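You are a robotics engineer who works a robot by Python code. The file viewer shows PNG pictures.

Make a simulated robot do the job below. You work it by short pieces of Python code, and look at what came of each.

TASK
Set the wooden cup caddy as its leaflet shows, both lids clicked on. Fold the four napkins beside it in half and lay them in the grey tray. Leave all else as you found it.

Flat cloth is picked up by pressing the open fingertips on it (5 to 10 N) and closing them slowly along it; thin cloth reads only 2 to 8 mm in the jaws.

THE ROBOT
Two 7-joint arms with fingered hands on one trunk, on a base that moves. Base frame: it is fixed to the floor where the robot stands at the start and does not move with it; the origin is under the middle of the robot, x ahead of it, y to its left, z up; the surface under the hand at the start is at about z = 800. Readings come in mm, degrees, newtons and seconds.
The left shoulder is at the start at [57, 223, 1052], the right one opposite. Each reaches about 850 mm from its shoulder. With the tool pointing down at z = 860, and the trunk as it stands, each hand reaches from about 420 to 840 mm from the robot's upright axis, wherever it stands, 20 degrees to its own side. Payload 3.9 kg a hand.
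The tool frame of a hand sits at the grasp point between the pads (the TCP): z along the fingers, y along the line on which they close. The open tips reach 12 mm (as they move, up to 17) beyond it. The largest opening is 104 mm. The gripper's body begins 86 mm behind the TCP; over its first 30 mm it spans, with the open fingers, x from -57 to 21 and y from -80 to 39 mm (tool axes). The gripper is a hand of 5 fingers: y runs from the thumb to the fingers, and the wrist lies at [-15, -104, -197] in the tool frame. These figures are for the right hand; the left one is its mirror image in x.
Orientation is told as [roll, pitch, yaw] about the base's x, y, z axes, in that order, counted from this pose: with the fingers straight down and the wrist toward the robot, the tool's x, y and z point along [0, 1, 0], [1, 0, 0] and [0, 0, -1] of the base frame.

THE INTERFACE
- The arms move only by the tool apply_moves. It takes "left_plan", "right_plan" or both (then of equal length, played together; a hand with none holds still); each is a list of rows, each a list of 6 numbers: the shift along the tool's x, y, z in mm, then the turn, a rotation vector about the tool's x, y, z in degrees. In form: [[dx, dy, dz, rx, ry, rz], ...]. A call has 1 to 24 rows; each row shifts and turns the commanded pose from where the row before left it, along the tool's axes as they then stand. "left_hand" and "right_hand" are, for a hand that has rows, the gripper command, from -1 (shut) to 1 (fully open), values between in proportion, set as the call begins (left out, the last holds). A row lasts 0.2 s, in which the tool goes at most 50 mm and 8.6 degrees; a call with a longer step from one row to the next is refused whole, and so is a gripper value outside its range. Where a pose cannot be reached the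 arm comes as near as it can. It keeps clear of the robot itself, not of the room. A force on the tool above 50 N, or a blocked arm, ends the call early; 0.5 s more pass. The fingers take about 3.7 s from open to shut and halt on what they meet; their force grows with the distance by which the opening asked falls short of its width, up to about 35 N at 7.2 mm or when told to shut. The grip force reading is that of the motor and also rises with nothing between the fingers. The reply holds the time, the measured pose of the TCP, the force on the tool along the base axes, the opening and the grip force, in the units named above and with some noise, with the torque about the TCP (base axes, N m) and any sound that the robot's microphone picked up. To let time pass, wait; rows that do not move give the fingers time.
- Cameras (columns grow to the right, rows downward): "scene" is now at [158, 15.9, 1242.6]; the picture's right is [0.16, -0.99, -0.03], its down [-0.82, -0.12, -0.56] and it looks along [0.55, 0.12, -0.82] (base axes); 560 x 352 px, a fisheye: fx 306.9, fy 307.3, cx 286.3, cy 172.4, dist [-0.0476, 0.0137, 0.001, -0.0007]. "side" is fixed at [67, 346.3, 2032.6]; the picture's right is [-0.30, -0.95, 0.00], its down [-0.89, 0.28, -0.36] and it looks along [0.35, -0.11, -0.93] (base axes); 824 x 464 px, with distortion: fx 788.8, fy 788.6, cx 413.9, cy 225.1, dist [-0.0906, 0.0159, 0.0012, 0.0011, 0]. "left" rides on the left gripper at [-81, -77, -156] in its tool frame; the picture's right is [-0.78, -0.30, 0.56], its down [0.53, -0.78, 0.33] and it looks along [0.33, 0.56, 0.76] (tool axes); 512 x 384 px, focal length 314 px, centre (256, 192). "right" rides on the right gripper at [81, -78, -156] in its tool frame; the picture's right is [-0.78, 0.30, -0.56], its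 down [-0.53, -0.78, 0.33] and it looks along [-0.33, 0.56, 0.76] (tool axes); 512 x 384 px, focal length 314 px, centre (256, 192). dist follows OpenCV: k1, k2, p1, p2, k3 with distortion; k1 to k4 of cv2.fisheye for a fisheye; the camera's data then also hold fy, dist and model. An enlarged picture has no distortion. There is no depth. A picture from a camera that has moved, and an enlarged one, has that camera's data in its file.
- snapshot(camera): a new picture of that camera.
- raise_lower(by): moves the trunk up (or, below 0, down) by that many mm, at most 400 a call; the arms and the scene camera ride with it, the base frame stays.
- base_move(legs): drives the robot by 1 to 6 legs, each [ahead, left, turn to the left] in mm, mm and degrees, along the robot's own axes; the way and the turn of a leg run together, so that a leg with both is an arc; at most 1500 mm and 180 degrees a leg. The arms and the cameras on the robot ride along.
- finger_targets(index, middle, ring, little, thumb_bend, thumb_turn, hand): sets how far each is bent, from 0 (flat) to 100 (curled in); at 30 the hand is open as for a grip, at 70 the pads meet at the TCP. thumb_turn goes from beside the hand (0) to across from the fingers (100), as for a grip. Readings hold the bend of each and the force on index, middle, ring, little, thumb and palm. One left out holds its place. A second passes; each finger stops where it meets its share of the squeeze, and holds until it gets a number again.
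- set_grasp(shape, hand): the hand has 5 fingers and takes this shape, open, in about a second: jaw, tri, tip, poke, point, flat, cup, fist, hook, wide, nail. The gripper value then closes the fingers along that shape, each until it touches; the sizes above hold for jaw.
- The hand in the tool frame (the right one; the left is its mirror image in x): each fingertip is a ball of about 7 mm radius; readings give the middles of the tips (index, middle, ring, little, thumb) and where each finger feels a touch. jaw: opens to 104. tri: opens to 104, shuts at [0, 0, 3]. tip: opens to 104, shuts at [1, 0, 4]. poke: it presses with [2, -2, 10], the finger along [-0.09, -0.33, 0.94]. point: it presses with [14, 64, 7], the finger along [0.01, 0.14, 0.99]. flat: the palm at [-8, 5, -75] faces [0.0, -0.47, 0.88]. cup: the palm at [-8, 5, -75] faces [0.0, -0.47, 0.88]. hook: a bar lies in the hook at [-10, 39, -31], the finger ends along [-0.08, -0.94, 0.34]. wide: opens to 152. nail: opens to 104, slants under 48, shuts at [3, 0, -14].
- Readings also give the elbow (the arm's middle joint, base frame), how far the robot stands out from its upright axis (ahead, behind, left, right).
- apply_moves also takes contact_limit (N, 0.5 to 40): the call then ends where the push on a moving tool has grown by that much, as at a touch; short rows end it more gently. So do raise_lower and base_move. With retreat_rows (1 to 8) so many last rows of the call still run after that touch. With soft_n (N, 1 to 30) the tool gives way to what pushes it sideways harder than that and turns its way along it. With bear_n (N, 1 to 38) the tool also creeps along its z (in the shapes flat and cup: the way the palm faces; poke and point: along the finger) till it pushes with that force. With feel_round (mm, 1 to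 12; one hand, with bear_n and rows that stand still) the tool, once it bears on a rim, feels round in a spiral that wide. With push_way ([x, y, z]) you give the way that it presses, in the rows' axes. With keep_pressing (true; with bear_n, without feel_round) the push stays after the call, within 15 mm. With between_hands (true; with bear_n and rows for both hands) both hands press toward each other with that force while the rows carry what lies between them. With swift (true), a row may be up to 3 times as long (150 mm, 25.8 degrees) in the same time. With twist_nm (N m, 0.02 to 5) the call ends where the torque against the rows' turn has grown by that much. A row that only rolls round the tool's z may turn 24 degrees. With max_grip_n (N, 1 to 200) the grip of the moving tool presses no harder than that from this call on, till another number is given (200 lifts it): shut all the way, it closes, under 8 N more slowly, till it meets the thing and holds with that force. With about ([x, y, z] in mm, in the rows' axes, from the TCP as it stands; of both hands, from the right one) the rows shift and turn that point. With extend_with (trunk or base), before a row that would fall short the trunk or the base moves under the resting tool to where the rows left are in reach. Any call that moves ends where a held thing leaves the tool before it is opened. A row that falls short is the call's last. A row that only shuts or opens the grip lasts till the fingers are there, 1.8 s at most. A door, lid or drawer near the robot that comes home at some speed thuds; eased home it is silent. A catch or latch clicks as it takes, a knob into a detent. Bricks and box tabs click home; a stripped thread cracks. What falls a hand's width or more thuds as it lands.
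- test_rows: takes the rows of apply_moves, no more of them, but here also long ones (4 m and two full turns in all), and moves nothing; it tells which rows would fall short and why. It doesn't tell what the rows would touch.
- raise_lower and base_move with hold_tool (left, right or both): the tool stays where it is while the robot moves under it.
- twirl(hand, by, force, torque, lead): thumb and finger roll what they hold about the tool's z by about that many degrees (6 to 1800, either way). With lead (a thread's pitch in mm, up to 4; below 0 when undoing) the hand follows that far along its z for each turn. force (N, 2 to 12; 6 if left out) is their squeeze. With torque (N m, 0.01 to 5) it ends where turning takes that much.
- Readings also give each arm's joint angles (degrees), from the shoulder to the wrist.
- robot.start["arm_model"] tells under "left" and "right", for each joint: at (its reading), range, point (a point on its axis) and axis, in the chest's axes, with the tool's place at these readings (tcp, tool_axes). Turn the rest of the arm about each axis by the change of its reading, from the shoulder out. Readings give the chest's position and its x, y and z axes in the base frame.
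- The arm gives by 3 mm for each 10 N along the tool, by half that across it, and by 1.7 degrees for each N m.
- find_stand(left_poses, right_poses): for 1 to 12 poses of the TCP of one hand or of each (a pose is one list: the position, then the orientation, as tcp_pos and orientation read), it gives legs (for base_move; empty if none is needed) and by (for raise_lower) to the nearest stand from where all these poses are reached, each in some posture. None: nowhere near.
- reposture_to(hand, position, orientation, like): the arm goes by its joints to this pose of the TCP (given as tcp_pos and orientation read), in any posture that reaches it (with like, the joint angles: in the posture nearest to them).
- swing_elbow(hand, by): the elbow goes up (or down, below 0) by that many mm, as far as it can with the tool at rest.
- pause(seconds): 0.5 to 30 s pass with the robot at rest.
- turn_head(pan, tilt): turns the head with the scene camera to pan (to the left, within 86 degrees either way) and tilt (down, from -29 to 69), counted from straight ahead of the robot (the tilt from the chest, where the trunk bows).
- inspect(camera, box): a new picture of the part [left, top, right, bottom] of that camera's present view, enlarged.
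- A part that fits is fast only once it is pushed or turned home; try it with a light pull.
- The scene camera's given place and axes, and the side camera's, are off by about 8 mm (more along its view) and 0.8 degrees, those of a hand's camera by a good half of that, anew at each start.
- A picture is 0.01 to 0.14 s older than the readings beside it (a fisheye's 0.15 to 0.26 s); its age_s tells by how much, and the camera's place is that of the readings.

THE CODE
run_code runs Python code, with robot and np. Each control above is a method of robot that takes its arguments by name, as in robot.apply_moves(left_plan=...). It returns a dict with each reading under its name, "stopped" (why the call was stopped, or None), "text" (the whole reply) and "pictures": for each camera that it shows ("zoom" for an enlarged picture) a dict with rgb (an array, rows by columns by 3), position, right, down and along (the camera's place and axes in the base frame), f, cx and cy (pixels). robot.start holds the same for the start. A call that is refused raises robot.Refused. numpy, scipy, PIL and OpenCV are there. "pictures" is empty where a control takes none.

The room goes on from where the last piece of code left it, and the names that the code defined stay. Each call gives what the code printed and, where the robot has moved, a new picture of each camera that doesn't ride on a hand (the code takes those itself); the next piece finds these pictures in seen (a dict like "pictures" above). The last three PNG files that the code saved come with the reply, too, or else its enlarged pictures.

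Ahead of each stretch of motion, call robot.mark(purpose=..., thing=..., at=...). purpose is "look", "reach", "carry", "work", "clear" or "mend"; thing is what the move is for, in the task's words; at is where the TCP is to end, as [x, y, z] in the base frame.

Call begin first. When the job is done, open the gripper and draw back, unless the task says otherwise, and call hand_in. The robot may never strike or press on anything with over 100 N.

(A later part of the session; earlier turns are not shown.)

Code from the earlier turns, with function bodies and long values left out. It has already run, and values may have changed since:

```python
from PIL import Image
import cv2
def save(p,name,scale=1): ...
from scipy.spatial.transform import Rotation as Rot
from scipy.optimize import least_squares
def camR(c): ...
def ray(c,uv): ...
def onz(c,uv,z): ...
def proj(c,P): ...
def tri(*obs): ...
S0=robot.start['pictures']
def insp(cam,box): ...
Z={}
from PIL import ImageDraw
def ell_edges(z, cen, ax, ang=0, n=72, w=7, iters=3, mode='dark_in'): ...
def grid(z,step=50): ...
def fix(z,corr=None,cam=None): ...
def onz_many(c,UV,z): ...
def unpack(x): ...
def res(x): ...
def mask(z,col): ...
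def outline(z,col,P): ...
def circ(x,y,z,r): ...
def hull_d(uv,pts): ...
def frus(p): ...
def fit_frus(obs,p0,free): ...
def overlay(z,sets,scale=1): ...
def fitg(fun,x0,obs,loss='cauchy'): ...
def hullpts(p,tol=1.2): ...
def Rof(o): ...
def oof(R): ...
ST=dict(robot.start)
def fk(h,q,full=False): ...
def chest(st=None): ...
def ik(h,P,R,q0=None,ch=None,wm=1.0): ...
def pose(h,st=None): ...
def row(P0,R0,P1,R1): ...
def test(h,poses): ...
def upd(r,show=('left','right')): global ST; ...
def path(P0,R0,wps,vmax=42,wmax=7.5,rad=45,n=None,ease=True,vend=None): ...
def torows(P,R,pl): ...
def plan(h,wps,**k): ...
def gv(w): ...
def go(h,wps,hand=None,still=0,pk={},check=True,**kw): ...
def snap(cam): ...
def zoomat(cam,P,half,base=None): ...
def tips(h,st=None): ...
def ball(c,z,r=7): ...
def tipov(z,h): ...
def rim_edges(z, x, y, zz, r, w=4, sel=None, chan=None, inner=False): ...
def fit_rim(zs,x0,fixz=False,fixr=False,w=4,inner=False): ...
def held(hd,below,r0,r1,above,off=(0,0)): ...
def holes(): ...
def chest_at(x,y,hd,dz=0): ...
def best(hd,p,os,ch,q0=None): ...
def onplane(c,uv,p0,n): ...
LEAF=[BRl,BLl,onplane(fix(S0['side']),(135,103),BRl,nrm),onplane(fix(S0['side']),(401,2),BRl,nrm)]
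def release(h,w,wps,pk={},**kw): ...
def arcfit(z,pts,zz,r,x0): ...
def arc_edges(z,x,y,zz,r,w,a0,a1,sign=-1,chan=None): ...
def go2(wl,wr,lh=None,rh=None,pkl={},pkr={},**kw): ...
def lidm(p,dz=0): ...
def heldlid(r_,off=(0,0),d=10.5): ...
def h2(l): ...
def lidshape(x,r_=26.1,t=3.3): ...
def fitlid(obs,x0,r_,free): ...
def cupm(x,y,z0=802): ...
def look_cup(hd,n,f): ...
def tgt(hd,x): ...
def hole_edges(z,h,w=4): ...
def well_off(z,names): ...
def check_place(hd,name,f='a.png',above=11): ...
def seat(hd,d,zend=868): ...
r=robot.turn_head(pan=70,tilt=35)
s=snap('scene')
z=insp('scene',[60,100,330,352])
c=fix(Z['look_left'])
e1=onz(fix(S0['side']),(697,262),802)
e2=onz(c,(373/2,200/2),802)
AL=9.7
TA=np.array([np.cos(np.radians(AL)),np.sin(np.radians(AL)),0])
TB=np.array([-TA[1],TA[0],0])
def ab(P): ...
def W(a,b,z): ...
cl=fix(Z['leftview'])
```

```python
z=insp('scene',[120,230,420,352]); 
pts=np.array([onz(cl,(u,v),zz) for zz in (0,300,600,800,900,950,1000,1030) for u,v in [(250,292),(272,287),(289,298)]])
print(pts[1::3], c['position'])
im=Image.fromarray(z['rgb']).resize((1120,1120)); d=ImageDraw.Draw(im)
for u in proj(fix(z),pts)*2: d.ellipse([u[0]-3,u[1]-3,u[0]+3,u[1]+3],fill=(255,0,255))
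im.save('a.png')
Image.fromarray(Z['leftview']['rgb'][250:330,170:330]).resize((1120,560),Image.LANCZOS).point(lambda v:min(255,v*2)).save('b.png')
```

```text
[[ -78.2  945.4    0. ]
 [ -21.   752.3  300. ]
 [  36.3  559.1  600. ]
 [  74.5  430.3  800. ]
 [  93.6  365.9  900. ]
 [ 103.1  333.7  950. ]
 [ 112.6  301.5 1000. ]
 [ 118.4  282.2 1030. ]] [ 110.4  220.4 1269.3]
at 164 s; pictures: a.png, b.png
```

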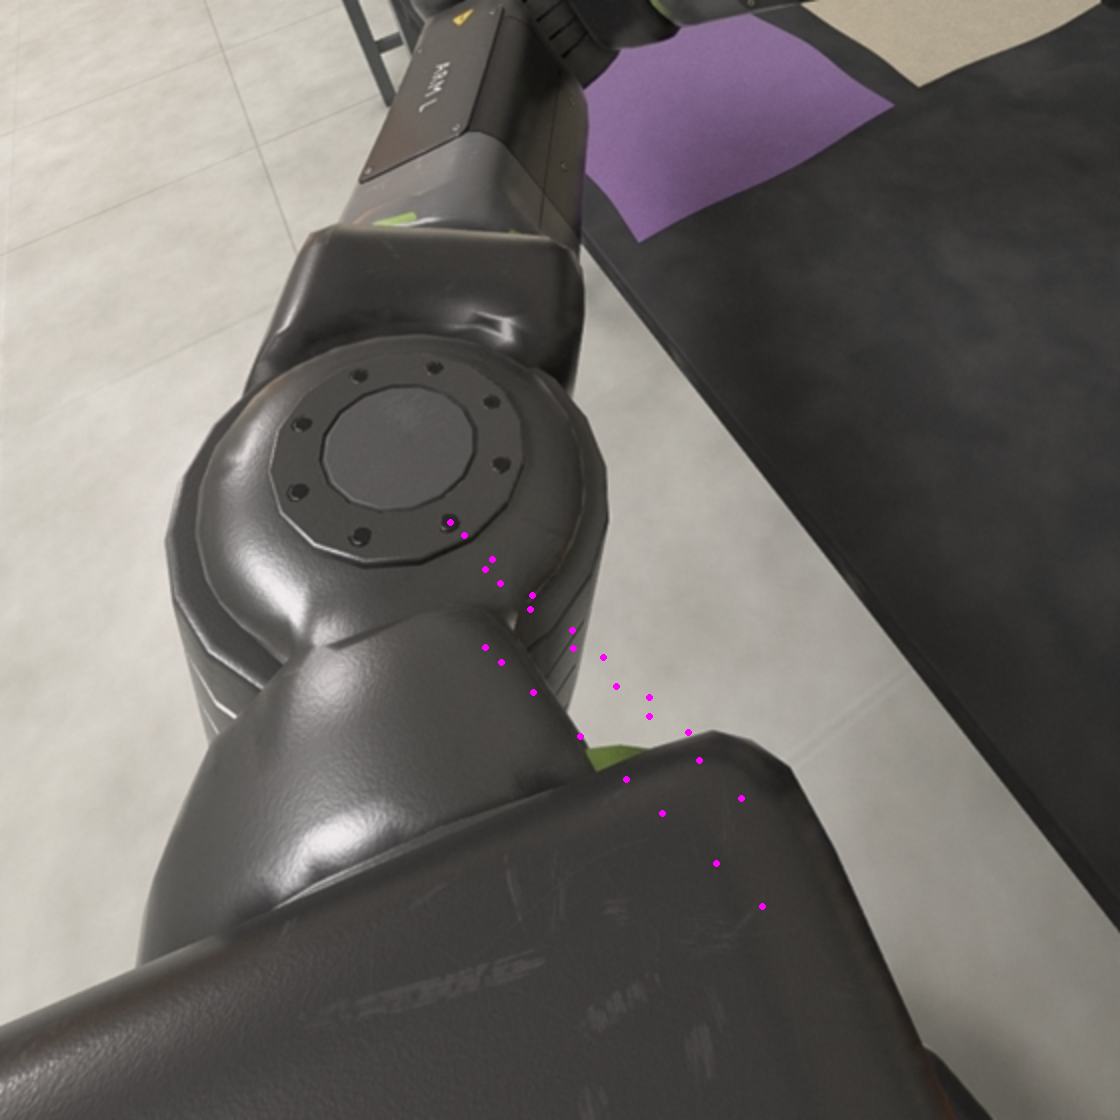

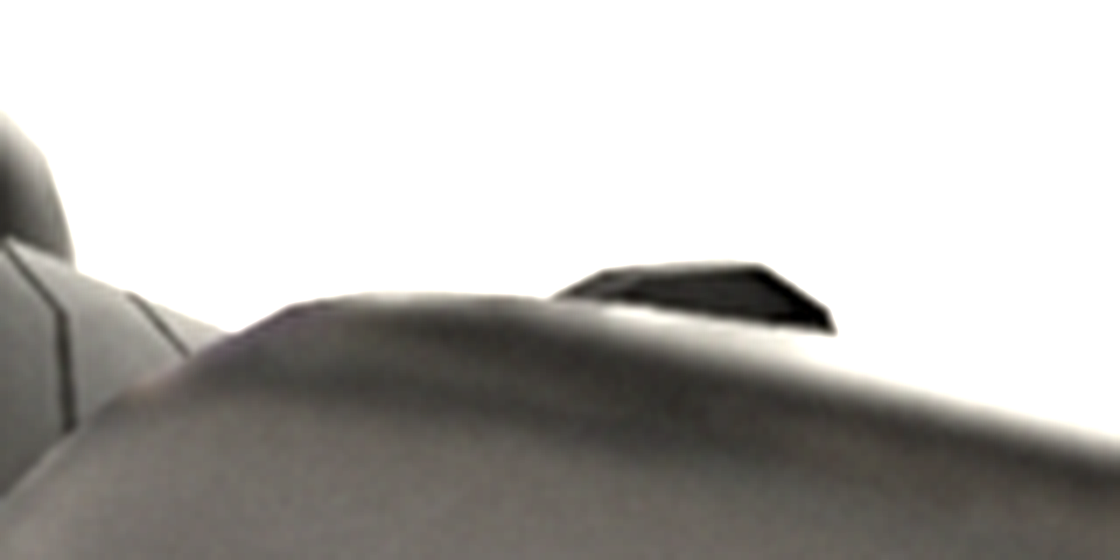

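```python
def drive_to(a,b,hd=AL,**kw):
    x,y,th=ST['robot x, y, heading']; T=W(a,b,0)[:2]-[x,y]; dth=hd-th; m=np.radians(th+dth/2)
    v=np.array([[np.cos(m),np.sin(m)],[-np.sin(m),np.cos(m)]])@T/np.sinc(np.radians(dth)/2/np.pi)
    r=upd(robot.base_move(legs=[[float(v[0]),float(v[1]),float(dth)]],**kw)); print('base',r['robot x, y, heading'],ab(np.array(r['robot x, y, heading'][:2]+[0]))); return r
robot.mark(purpose='reach',thing='napkins',at=list(W(470,1126,933)))
r=drive_to(25,860)
r=robot.turn_head(pan=8,tilt=46); upd(r,())
s=snap('scene'); Z['nap0']=s; save(s,'a.png',2)
```

```text
t=168.2 stopped=None
 left: pos [286.3, 1174.2, 934.0] ori [-0.2, 0.3, -16.2] F [0.5, 0.2, -0.2] w 70.8 gf 0.2 ff [0.1, 0.1, 0.0, 0.0, 0.0, 0.0]
   q [81.7, 73.3, -52.6, 124.3, 82.2, -75.8, 24.6] elbow [-36.0, 1393.0, 1029.0]
 right: pos [368.0, 581.6, 989.2] ori [0.1, -0.2, 28.7] F [-0.3, 0.6, -0.4] w 71.5 gf 0.0 ff [0.0, 0.0, 0.1, 0.0, 0.0, 0.0]
   q [129.8, 82.8, -94.9, 119.5, -85.9, 74.5, -160.7] elbow [80.0, 320.0, 1080.0]
base [-114.2, 839.3, 9.2] [ 28.8 846.5]
t=170.0 stopped=None
at 170 s; pictures: scene, side, a.png
```

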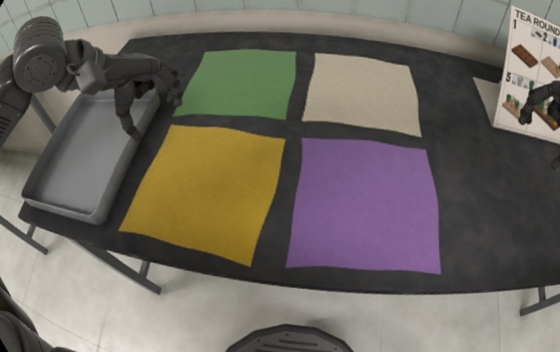

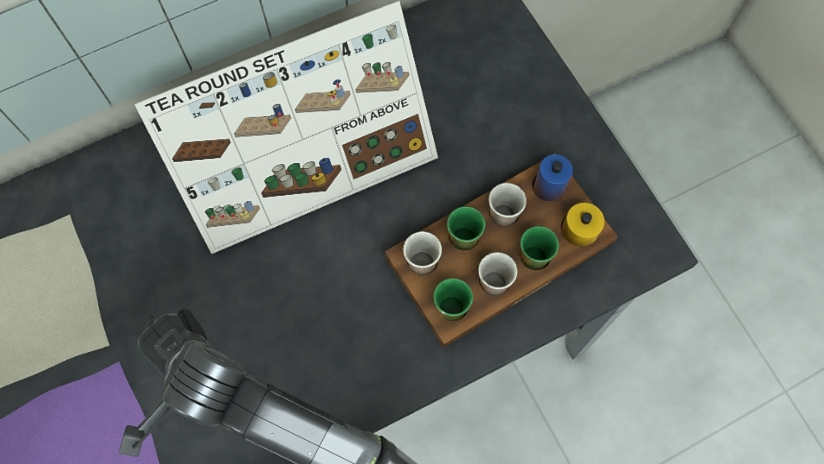

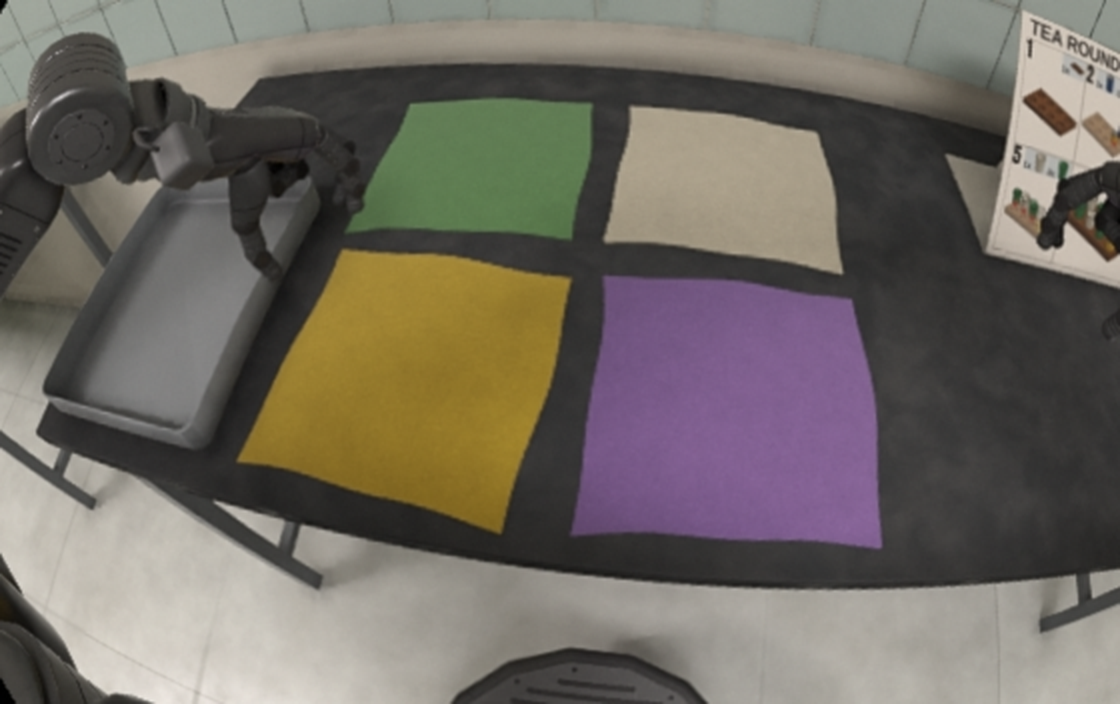

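```python
def ortho(zs,a0,a1,b0,b1,z=802,s=1.5,gridstep=50):
    A,B=np.meshgrid(np.arange(a1,a0,-1/s),np.arange(b1,b0,-1/s),indexing='ij')
    P=A.reshape(-1,1)*TA+B.reshape(-1,1)*TB+[0,0,z]; out=np.zeros((A.size,3),np.uint8)
    for zz in zs:
        c=fix(zz); uv=proj(c,P); Hh,Wd=zz['rgb'].shape[:2]; ok=(uv[:,0]>0)&(uv[:,0]<Wd-1)&(uv[:,1]>0)&(uv[:,1]<Hh-1)&((P-c['position'])@c['along']>0)
        im=cv2.remap(zz['rgb'],uv[:,0].reshape(A.shape).astype(np.float32),uv[:,1].reshape(A.shape).astype(np.float32),cv2.INTER_LINEAR).reshape(-1,3); out[ok]=im[ok]
    raw=out.reshape(A.shape+(3,)); im=Image.fromarray(raw.copy()); d=ImageDraw.Draw(im)
    for a in range(int(np.ceil(a0/gridstep))*gridstep,a1,gridstep):
        d.text((2,(a1-a)*s-5),str(a),fill=(255,80,80))
        for b in range(int(np.ceil(b0/gridstep))*gridstep,b1,gridstep): x,y=(b1-b)*s,(a1-a)*s; d.line([x-3,y,x+3,y],fill=(255,80,80)); d.line([x,y-3,x,y+3],fill=(255,80,80))
    for b in range(int(np.ceil(b0/gridstep))*gridstep,b1,gridstep): d.text(((b1-b)*s-10,2),str(b),fill=(255,80,80))
    return im,raw
Z['napR']=insp('scene',[270,40,460,290]); Z['napL']=insp('scene',[105,40,310,280]); Z['tray0']=insp('scene',[10,80,170,235])
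im,raw=ortho([Z['nap0'],Z['napL'],Z['napR']],270,900,590,1230); im.save('a.png')
save(Z['tray0'],'b.png',2)
Z['Ltray']=snap('left'); save(Z['Ltray'],'c.png',2)
NAP={}
hsv=cv2.cvtColor(raw,cv2.COLOR_RGB2HSV)
m=((hsv[...,2]>75)).astype(np.uint8)
for n,(a,b) in dict(purple=(440,760),beige=(720,760),yellow=(430,1040),green=(730,1040)).items():
    cs,_=cv2.findContours(m,cv2.RETR_EXTERNAL,cv2.CHAIN_APPROX_NONE); cc=[c_ for c_ in cs if cv2.pointPolygonTest(c_,((1230-b)*1.5,(900-a)*1.5),False)>0][0][:,0]
    Q=np.c_[900-cc[:,1]/1.5,1230-cc[:,0]/1.5]; cor=np.array([Q[np.argmax(Q@d)] for d in ([-1,-1],[-1,1],[1,1],[1,-1])]); NAP[n]=(Q,cor)
    print(n,cor.round().tolist(),'centre',cor.mean(0),'sides',np.linalg.norm(cor-np.roll(cor,-1,0),axis=1))
```

```text
purple [[317.0, 638.0], [314.0, 885.0], [565.0, 886.0], [568.0, 639.0]] centre [440.8 762. ] sides [247.3 250.7 247.4 251.3]
beige [[599.0, 643.0], [608.0, 891.0], [860.0, 879.0], [849.0, 631.0]] centre [729.2 761.2] sides [248.2 252.3 247.6 250.3]
yellow [[308.0, 938.0], [327.0, 1186.0], [577.0, 1165.0], [559.0, 917.0]] centre [ 442.7 1051.5] sides [248.7 251.6 248.  251.5]
green [[609.0, 923.0], [602.0, 1171.0], [852.0, 1177.0], [860.0, 929.0]] centre [ 730.7 1050. ] sides [247.4 250.1 247.5 251.4]
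at 170 s; pictures: a.png, b.png, c.png
```

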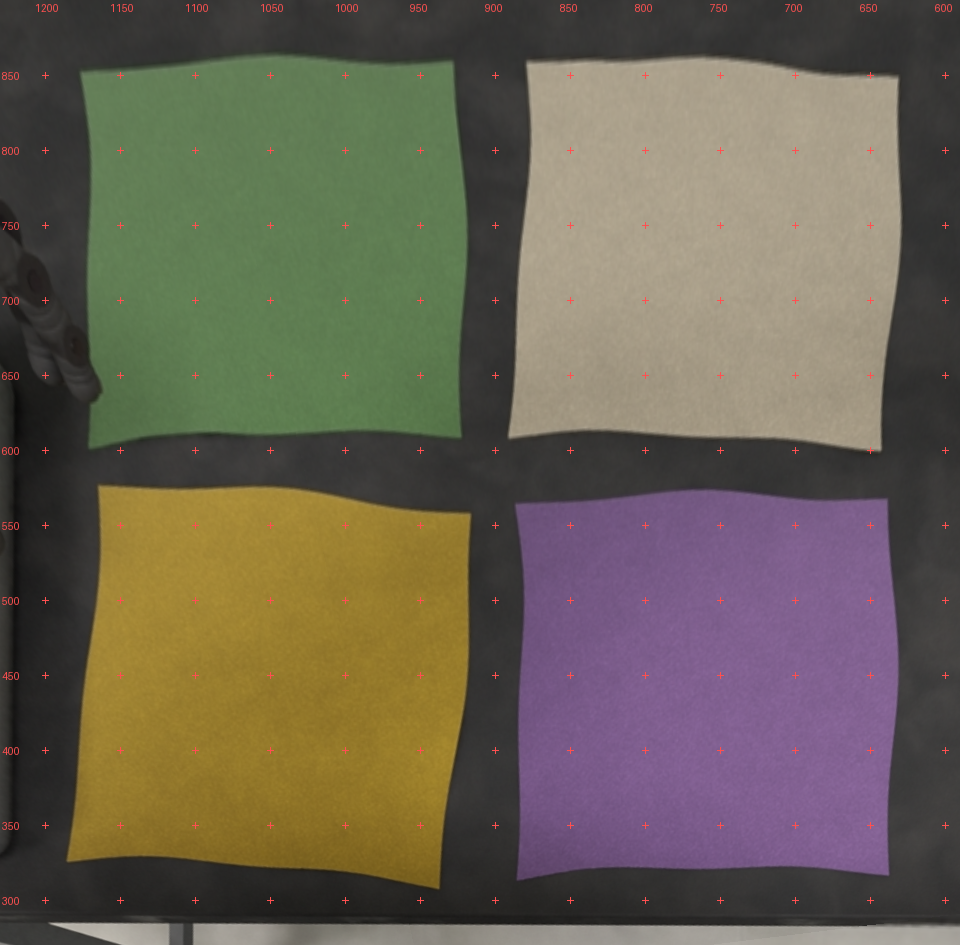

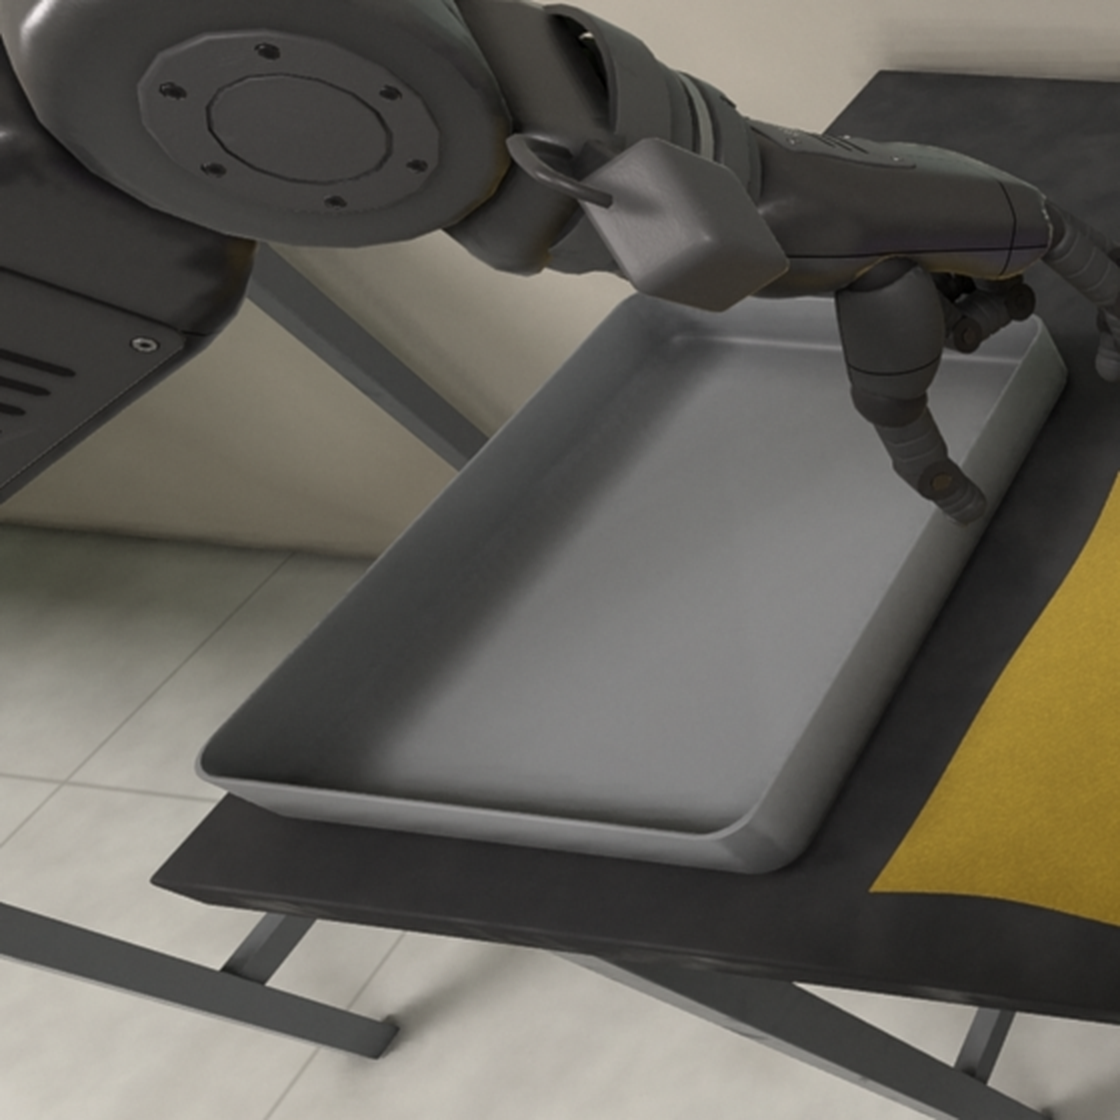

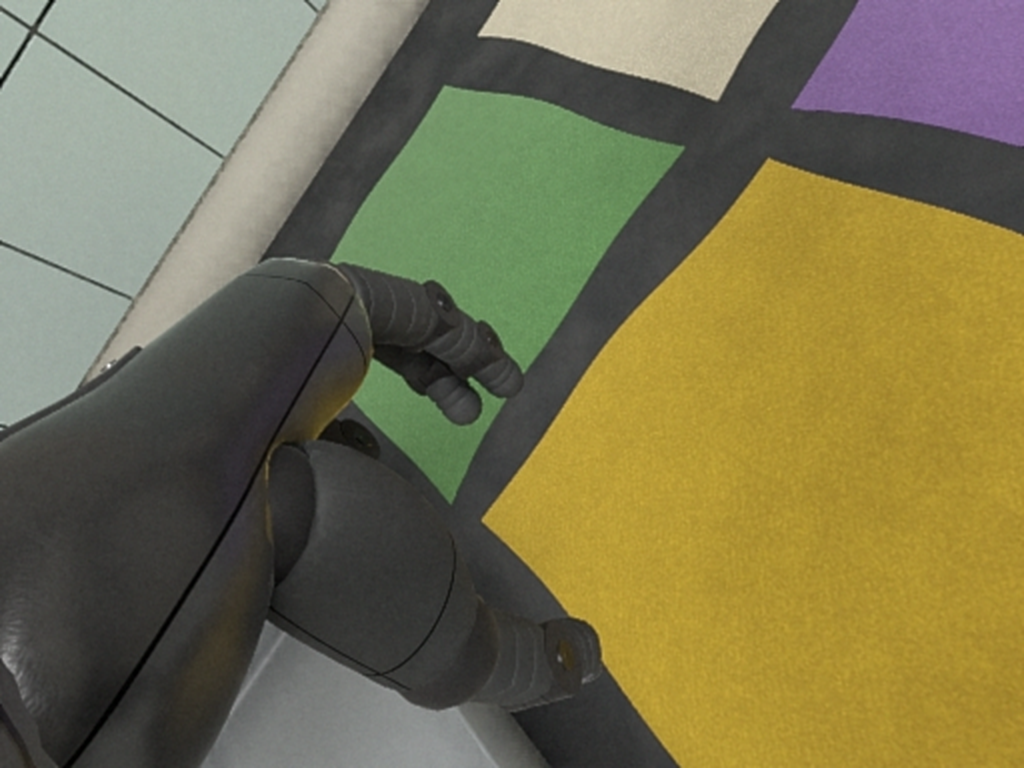

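```python
rim0=h2([(197,765),(230,722),(300,647),(390,547),(490,440),(560,367),(632,297),(1040,322),(1000,400),(900,575),(830,700),(765,805),(740,833),(712,843),(600,828),(400,803),(260,787),(210,779)])
rim1=h2([(703,64),(712,56),(760,40),(820,21),(875,3),(930,10),(965,27),(971,35),(960,42),(920,57),(725,93),(746,113),(712,78)])
rimLc=h2([(462,706),(480,738),(497,766)])
def rr(Q,x):
    c_,s_=np.cos(np.radians(x[2])),np.sin(np.radians(x[2])); q=np.abs((Q-x[:2])@np.array([[c_,-s_],[s_,c_]]))-(x[3:5]-x[6])
    return np.linalg.norm(np.maximum(q,0),axis=1)+np.minimum(q.max(1),0)-x[6]
f=lambda x: np.r_[rr(ab(onz_many(fix(Z['tray0']),rim0,x[5])[0]),x),0.5*rr(ab(onz_many(fix(Z['look_left_z']),rim1,x[5])[0]),x),(x[6]-18)/5]
s=least_squares(f,[480,1335,0,170,130,840,18],loss='soft_l1'); print(s.x,s.fun); TRAY=s.x
print('outer foot right side',ab(onz_many(fix(Z['tray0']),h2([(800,850),(900,670),(1000,495),(1065,385),(760,873),(500,843),(275,813)]),802)[0]))
print('inner floor back',ab(onz_many(fix(Z['tray0']),h2([(675,342),(800,348),(1010,360)]),806)[0]))
im,_=ortho([Z['nap0'],Z['tray0']],270,720,1150,1520,z=s.x[5],s=2); im.save('a.png')
```

```text
[ 489.7 1349.7   -0.2  163.   130.4  838.4   17.3] [-0.4 -0.8 -0.8  1.   1.1  0.3 -0.2  0.2 -2.6 -0.6  1.1 -0.2  0.8  0.7 -0.5 -1.  -0.6 -1.4  0.9  3.1  2.2 -1.1 -3.  -0.1  0.8 -2.   0.3  0.5  3.2
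  1.8  2.9 -0.1]
outer foot right side [[ 340.3 1225.1]
 [ 435.2 1225. ]
 [ 550.  1223.3]
 [ 637.4 1220.8]
 [ 328.  1237.1]
 [ 327.7 1361.3]
 [ 329.1 1475.2]]
inner floor back [[ 645.4 1472.4]
 [ 648.  1391.8]
 [ 650.7 1258.8]]
at 170 s; pictures: a.png
```

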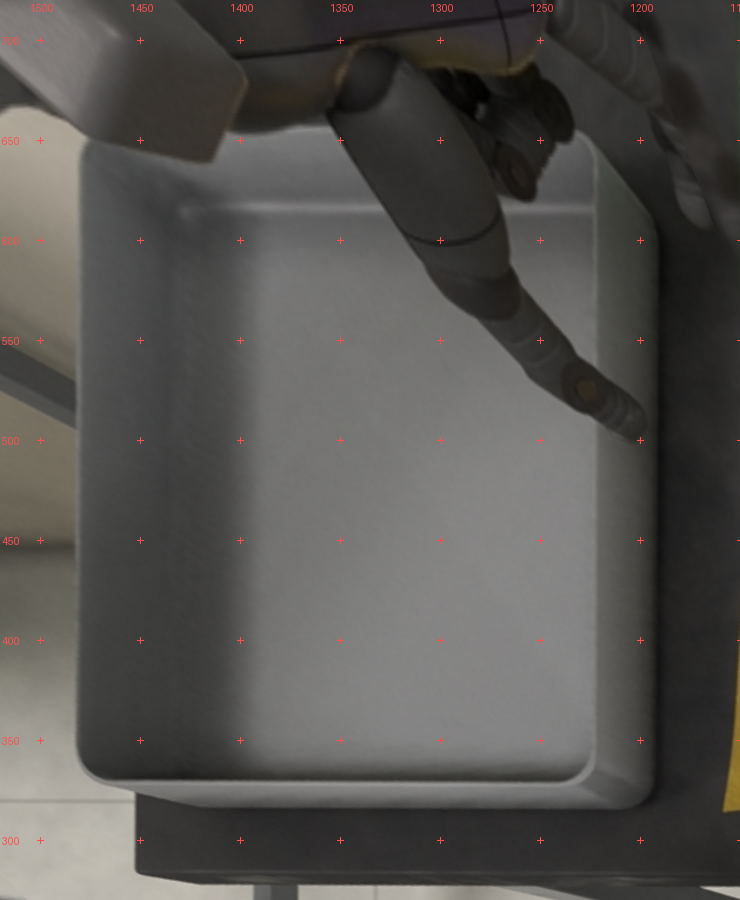

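```python
def pair(a,b,z,phi=0,pitch=0,half=100,toe=12):
    Rz=Rot.from_euler('z',AL+phi,degrees=True).as_matrix(); Rp=Rz@Rot.from_euler('y',pitch,degrees=True).as_matrix(); C=W(a,b,z)
    return {'left':(C+Rz@[0,half,0],Rp@Rof([0,0,-toe])),'right':(C+Rz@[0,-half,0],Rp@Rof([0,0,toe]))}
def stand(a,b,th): p=W(a,b,0); return chest_at(p[0],p[1],AL+th)
qRa=[115,45,-100,110,-100,55,-140]; qRb=[85,45,-65,110,60,-85,50]; qLa=[85,45,-65,110,60,-85,50]
def score(st,poses,qR):
    ch=stand(*st); o=[]
    for hd,q in(('left',qLa),('right',qR)):
        ms=[]
        for pp in poses:
            q,e,m,el=ik(hd,*pp[hd],ch=ch,q0=q); ms.append(round(m) if e<1.5 else -round(e))
        o.append(ms)
    return o
import time; t0=time.time()
poses=[pair(491,1440,950,90,0),pair(491,1400,900,90,-20),pair(491,1290,830,90,-35)]
for st in [(60,950,45),(100,1000,45),(100,1000,60),(100,900,60),(100,1100,45),(120,1000,30),(100,1050,70)]:
    print(st,score(st,poses,qRa),score(st,poses,qRb)[1])
print(time.time()-t0)
```

```text
(60, 950, 45) [[13, 18, 5], [-75, -41, 18]] [-4, -55, -110]
(100, 1000, 45) [[17, 18, 1], [-51, -23, 19]] [37, 55, 38]
(100, 1000, 60) [[18, 17, -25], [-34, -13, 16]] [35, 43, 27]
(100, 900, 60) [[19, 19, 5], [-51, -19, 19]] [38, 60, 40]
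(100, 1100, 45) [[18, 14, -50], [-40, -21, 7]] [34, 40, 28]
(120, 1000, 30) [[17, 13, -2], [-66, -33, 19]] [10, 36, 48]
(100, 1050, 70) [[16, 4, -67], [-25, -18, 19]] [37, 28, 19]
4.563950061798096
at 170 s; pictures: none, as the robot has not moved
```

```python
poses=[pair(491,1450,965,90,0),pair(491,1450,905,90,-5),pair(491,1385,880,90,-15),pair(491,1320,825,90,-20)]
for st in [(100,950,50),(110,930,55),(100,900,60),(120,900,50),(90,980,50),(80,920,65),(130,920,60)]:
    print(st,score(st,poses,qRb))
pp=pair(441,762,920); q,e,m,el=ik('right',*pp['right'],q0=qRb); print(q,e,m,el); qlike=q
for st in [(29,846,0),(60,800,0),(80,800,0)]:
    print(st,score(st,[pair(441,762,812),pair(441,762,980),pair(729,761,812),pair(700,761,980)],qRb))
```

```text
(100, 950, 50) [[15, 20, 19, 18], [31, 37, 54, 48]]
(110, 930, 55) [[18, 21, 19, 18], [37, 42, 56, 45]]
(100, 900, 60) [[19, 22, 19, 16], [36, 45, 57, 48]]
(120, 900, 50) [[16, 20, 19, 19], [-5, -11, -68, -108]]
(90, 980, 50) [[18, 20, 19, 13], [36, 43, 55, 45]]
(80, 920, 65) [[19, 22, 19, 10], [36, 45, 57, 44]]
(130, 920, 60) [[19, 21, 19, 18], [37, 46, 53, 39]]
[ 86.8  58.8 -59.4 137.2  66.9 -90.8  59.9] 0.0016653456684637433 6.790633084182957 [ 198.6  389.5 1019.5]
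(29, 846, 0) [[16, 18, 32, 33], [5, 11, 53, 33]]
(60, 800, 0) [[5, 11, 44, 31], [-3, 6, 49, 29]]
(80, 800, 0) [[2, 7, 46, 32], [-17, 3, 49, 29]]
at 170 s; pictures: none, as the robot has not moved
```

```python
pp=pair(441,762,925)
robot.mark(purpose='reach',thing='purple napkin',at=list(pair(441,762,812)['right'][0]))
r=upd(robot.reposture_to(hand='right',position=[float(v) for v in pp['right'][0]],orientation=[float(v) for v in oof(pp['right'][1])],like=[float(v) for v in qlike]))
def test2(seq,base=None):
    # seq: list of pair dicts; base: (a,b,th) of an imagined stand, mapped onto the present one
    rows={}
    for hd in('left','right'):
        P,R=pose(hd); rows[hd]=[]
        for it in seq:
            pp,st=it if isinstance(it,tuple) else (it,None)
            p,r_=pp[hd]
            if st is not None:
                x,y,th=ST['robot x, y, heading']; Rz=Rot.from_euler('z',th-AL-st[2],degrees=True).as_matrix()
                p=Rz@(p-W(st[0],st[1],0))+[x,y,0]; r_=Rz@r_
            rows[hd].append(row(P,R,p,r_)); P,R=p,r_
    return '\n'.join(l for l in robot.test_rows(left_plan=rows['left'],right_plan=rows['right'])['text'].split('\n') if 'fingertips at' not in l)
for half,toe in[(100,12),(100,6),(105,8),(95,15)]:
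    print(half,toe,test2([pair(441,762,900,half=half,toe=toe),pair(441,762,810,half=half,toe=toe),pair(470,780,980,half=half,toe=toe)]))
```

```text
t=175.9 stopped=None
 left: pos [286.1, 1175.9, 933.3] ori [-0.3, 0.3, -16.2] F [0.3, 0.3, 0.1] w 70.8 gf 0.1 ff [0.0, 0.1, 0.1, 0.0, 0.0, 0.1]
   q [82.5, 73.5, -53.4, 124.3, 82.4, -75.6, 24.7] elbow [-36.0, 1393.0, 1030.0]
 right: pos [323.1, 726.8, 925.3] ori [-0.1, 0.1, 22.0] F [0.0, 0.5, -0.5] w 71.5 gf 0.1 ff [0.0, 0.0, 0.1, 0.1, 0.1, 0.1]
   q [86.5, 58.7, -57.3, 137.2, 68.2, -91.9, 59.2] elbow [199.0, 391.0, 1019.0]
100 12 every row is in reach
100 6 every row is in reach
105 8 every row is in reach
95 15 every row is in reach
at 176 s; pictures: scene, side
```

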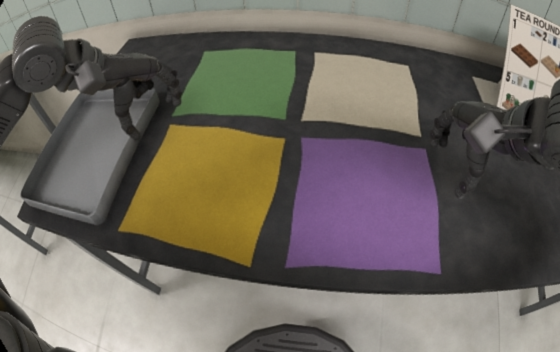

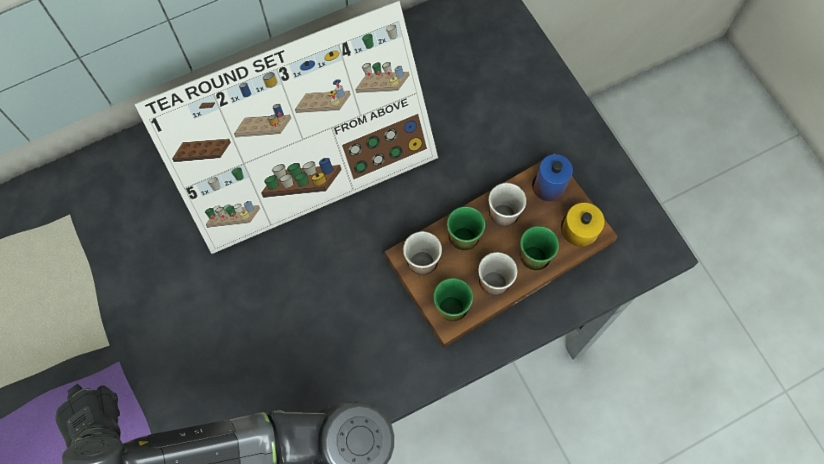

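```python
for half,toe in[(100,0),(90,0),(80,0),(90,6)]:
    print(half,toe,test2([pair(441,762,900,half=half,toe=toe),pair(441,762,810,half=half,toe=toe)]))
TS=(105,930,54)
for toe in (8,12):
    k=dict(toe=toe)
    seq=[pair(441,762,900,**k),pair(441,762,810,**k),pair(470,790,980,**k),(pair(430,1340,980,66,**k),TS),(pair(470,1410,975,80,**k),TS),(pair(491,1450,965,90,0,**k),TS),(pair(491,1450,905,90,-5,**k),TS),(pair(491,1385,880,90,-15,**k),TS),(pair(491,1320,825,90,-20,**k),TS),(pair(491,1290,900,90,-20,**k),TS)]
    print(toe,test2(seq))
```

```text
100 0 every row is in reach
90 0 every row is in reach
80 0 every row is in reach
90 6 every row is in reach
8 every row is in reach
12 every row is in reach
at 176 s; pictures: scene, side
```

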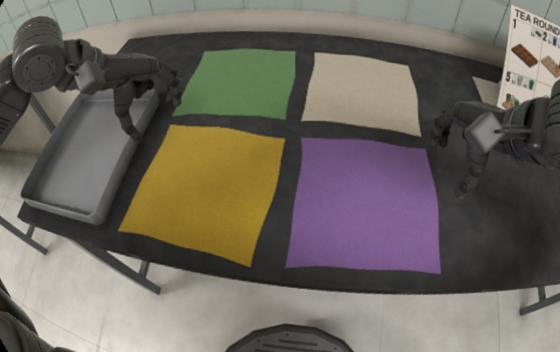

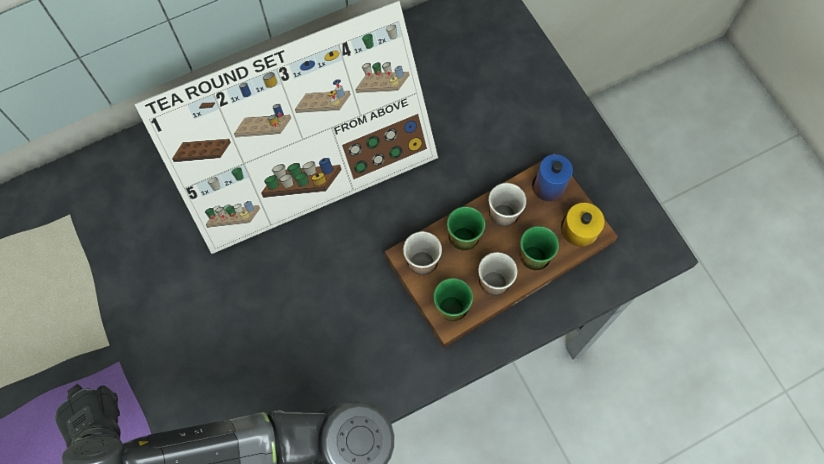

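```python
HALF,TOE=102,10
def pr(a,b,z,phi=0,pitch=0,half=None): return pair(a,b,z,phi,pitch,half=half or HALF,toe=TOE)
pp=pr(443,760,822,-0.4); ph=pr(443,760,880,-0.4)
robot.mark(purpose='reach',thing='purple napkin',at=list(pp['left'][0]))
r=go2([(ph['left'][0]+W(10,40,10),ph['left'][1]),pp['left']],[ph['right'],pp['right']],lh=gv(48),rh=gv(48),pkl=dict(rad=40))
print(r['left_fingertips'],r['right_fingertips'])
L_=snap('left');R_=snap('right'); Image.fromarray(np.hstack([L_['rgb'],R_['rgb']])).save('a.png')
s=snap('scene'); z=zoomat('scene',W(443,760,850),125,s); save(z,'b.png',2)
a_,_=ortho([L_],290,600,600,920,z=803); b_,_=ortho([R_],290,600,600,920,z=803); Image.fromarray(np.hstack([np.array(a_),np.array(b_)])).save('c.png')
```

```text
t=179.1 stopped=None
 left: pos [291.8, 924.5, 822.7] ori [-0.1, 0.1, -0.9] F [0.2, 0.0, -0.3] w 48.0 gf 0.1 ff [0.0, 0.0, 0.0, 0.0, 0.0, 0.0]
   q [79.8, 25.3, -77.3, 128.7, 40.4, -101.0, 81.5] elbow [171.0, 1237.0, 952.0]
 right: pos [325.2, 723.2, 821.4] ori [-0.1, 0.1, 19.1] F [-0.1, 0.6, -0.4] w 47.5 gf 0.1 ff [0.1, 0.0, 0.0, 0.0, 0.0, 0.0]
   q [71.0, 60.8, -65.7, 139.0, 47.0, -82.9, 63.7] elbow [176.0, 381.0, 974.0]
  left joints allow a turn about the tool's z of: [250.0, -80.0]
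  right joints allow a turn about the tool's z of: [90.0, -240.0]
[[-7.9, 30.7, 4.2], [9.2, 30.3, 4.1], [24.3, -6.7, -55.3], [37.2, -8.2, -60.9], [0.0, -31.0, 2.8]] [[8.4, 31.1, 3.5], [-9.2, 31.0, 3.5], [-24.5, -6.6, -55.2], [-36.9, -7.6, -61.3], [0.0, -32.1, 2.6]]
at 179 s; pictures: scene, side, a.png, b.png, c.png
```

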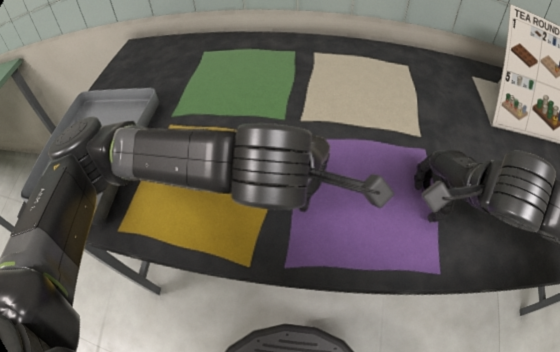

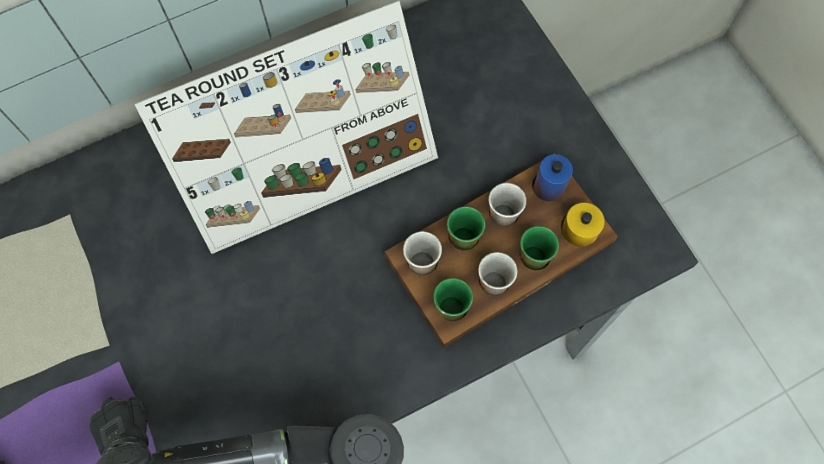

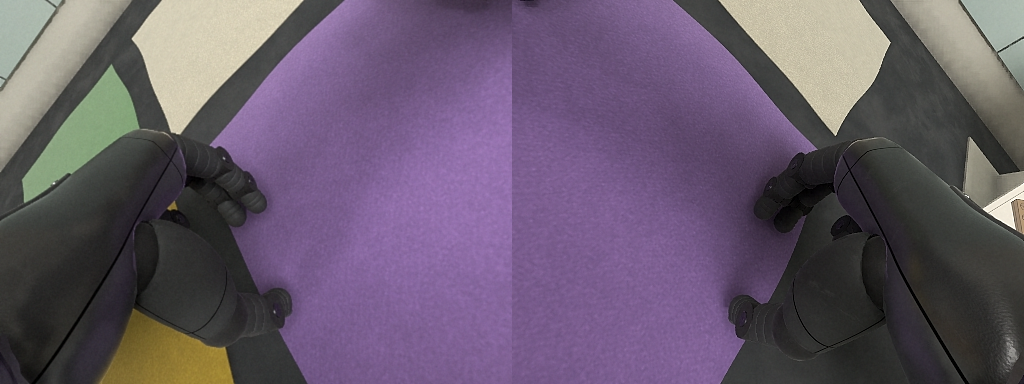

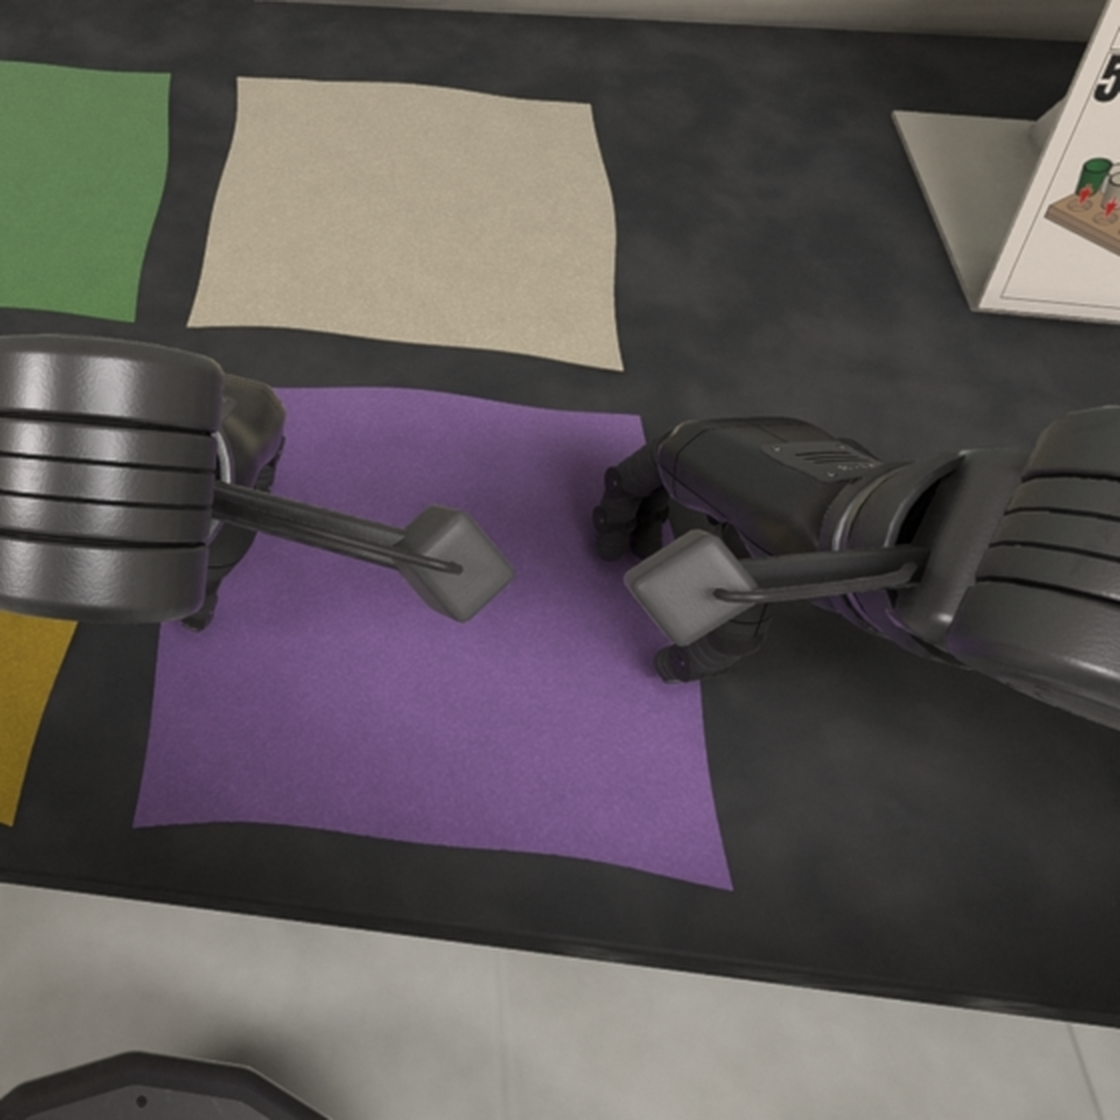

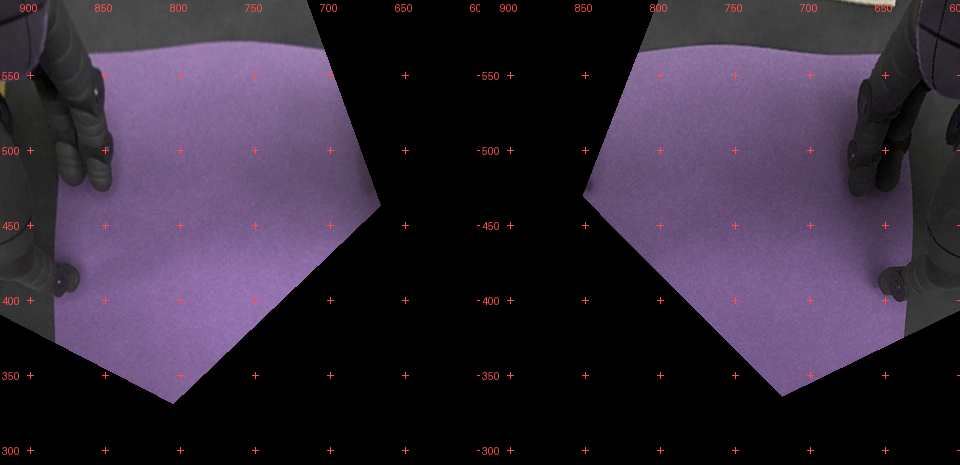

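```python
robot.mark(purpose='work',thing='purple napkin',at=list(pr(443,760,812)['left'][0]))
Z0=[[0]*6]
r=upd(robot.apply_moves(left_plan=[[0,0,3,0,0,0]]*2+Z0*4,right_plan=[[0,0,2.5,0,0,0]]*2+Z0*4,bear_n=7))
def hands_pic(f='a.png',half=70):
    o=[]
    for hd in('left','right'): o.append(zoomat(hd,pose(hd)[0],half)['rgb'])
    Image.fromarray(np.hstack(o)).save(f)
hands_pic('a.png')
```

```text
t=180.5 stopped=None
 left: pos [292.2, 924.4, 812.1] ori [-0.2, -0.2, -0.9] F [0.1, 0.1, 6.9] w 48.0 gf 0.0 ff [0.1, 0.0, 0.0, 0.1, 0.1, 0.2]
   q [78.5, 25.6, -78.4, 128.3, 38.3, -99.8, 81.4] elbow [168.0, 1238.0, 945.0]
 right: pos [325.3, 723.7, 812.3] ori [-0.1, -0.2, 19.1] F [0.1, 1.2, 8.3] w 48.0 gf 0.0 ff [0.0, 0.0, 0.1, 0.0, 0.0, 0.0]
   q [69.5, 60.8, -66.4, 138.6, 44.9, -81.7, 63.8] elbow [174.0, 381.0, 970.0]
  left_mean force: [-0.08, 0.15, 7.84]
  right_mean force: [0.17, 0.38, 7.56]
  left joints allow a turn about the tool's z of: [250.0, -80.0]
  right joints allow a turn about the tool's z of: [90.0, -240.0]
at 181 s; pictures: scene, side, a.png
```

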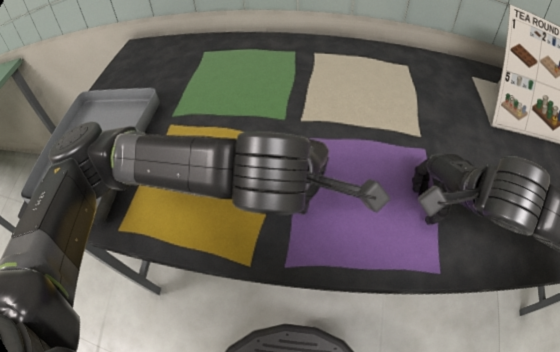

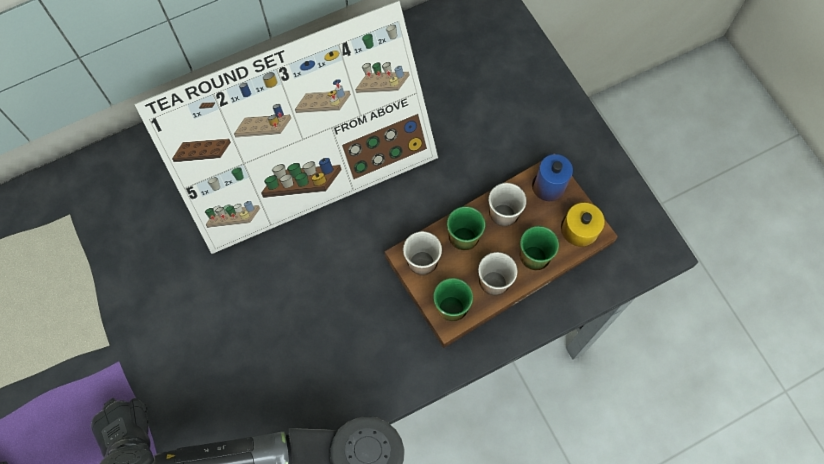

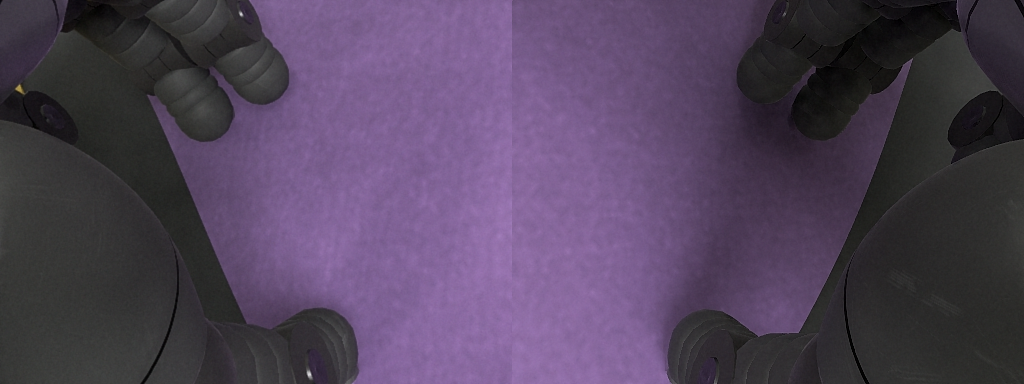

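```python
r=upd(robot.apply_moves(left_plan=Z0*11,right_plan=Z0*11,left_hand=-1,right_hand=-1,bear_n=7,max_grip_n=20)); print(r['left_fingertips'],r['right_fingertips'])
hands_pic('a.png',90)
z=zoomat('scene',W(443,760,830),105); save(z,'b.png',2)
```

```text
t=182.8 stopped=stopped in row 1 (right hand): the held thing left the tool; the commanded pose is now the measured one
 left: pos [293.2, 924.7, 812.8] ori [0.1, -0.1, -0.7] F [0.3, 0.2, -0.1] w 24.5 gf 20.1 ff [0.1, 0.0, 0.1, 0.0, 0.0, 0.0]
   q [78.6, 25.4, -78.4, 128.2, 38.4, -100.3, 81.4] elbow [169.0, 1237.0, 946.0]
 right: pos [325.8, 724.1, 812.2] ori [0.0, -0.3, 19.0] F [0.3, 0.2, 6.3] w 7.0 gf 0.0 ff [0.0, 0.1, 0.1, 0.0, 0.0, 0.1]
   q [69.4, 60.8, -66.4, 138.7, 44.7, -81.7, 64.0] elbow [174.0, 381.0, 969.0]
  left joints allow a turn about the tool's z of: [250.0, -80.0]
  right joints allow a turn about the tool's z of: [90.0, -240.0]
  stopped in row 1 (right hand): the held thing left the tool; the commanded pose is now the measured one
[[-7.3, 10.5, 1.0], [8.9, 18.6, 0.1], [25.1, -7.1, -57.8], [36.5, -7.4, -63.4], [-2.1, 2.4, -4.6]] [[8.6, 3.8, 4.0], [-8.2, 16.0, 4.2], [-24.5, -6.6, -55.2], [-36.2, -7.6, -61.9], [0.5, -9.5, 2.3]]
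at 184 s; pictures: scene, side, a.png, b.png
```

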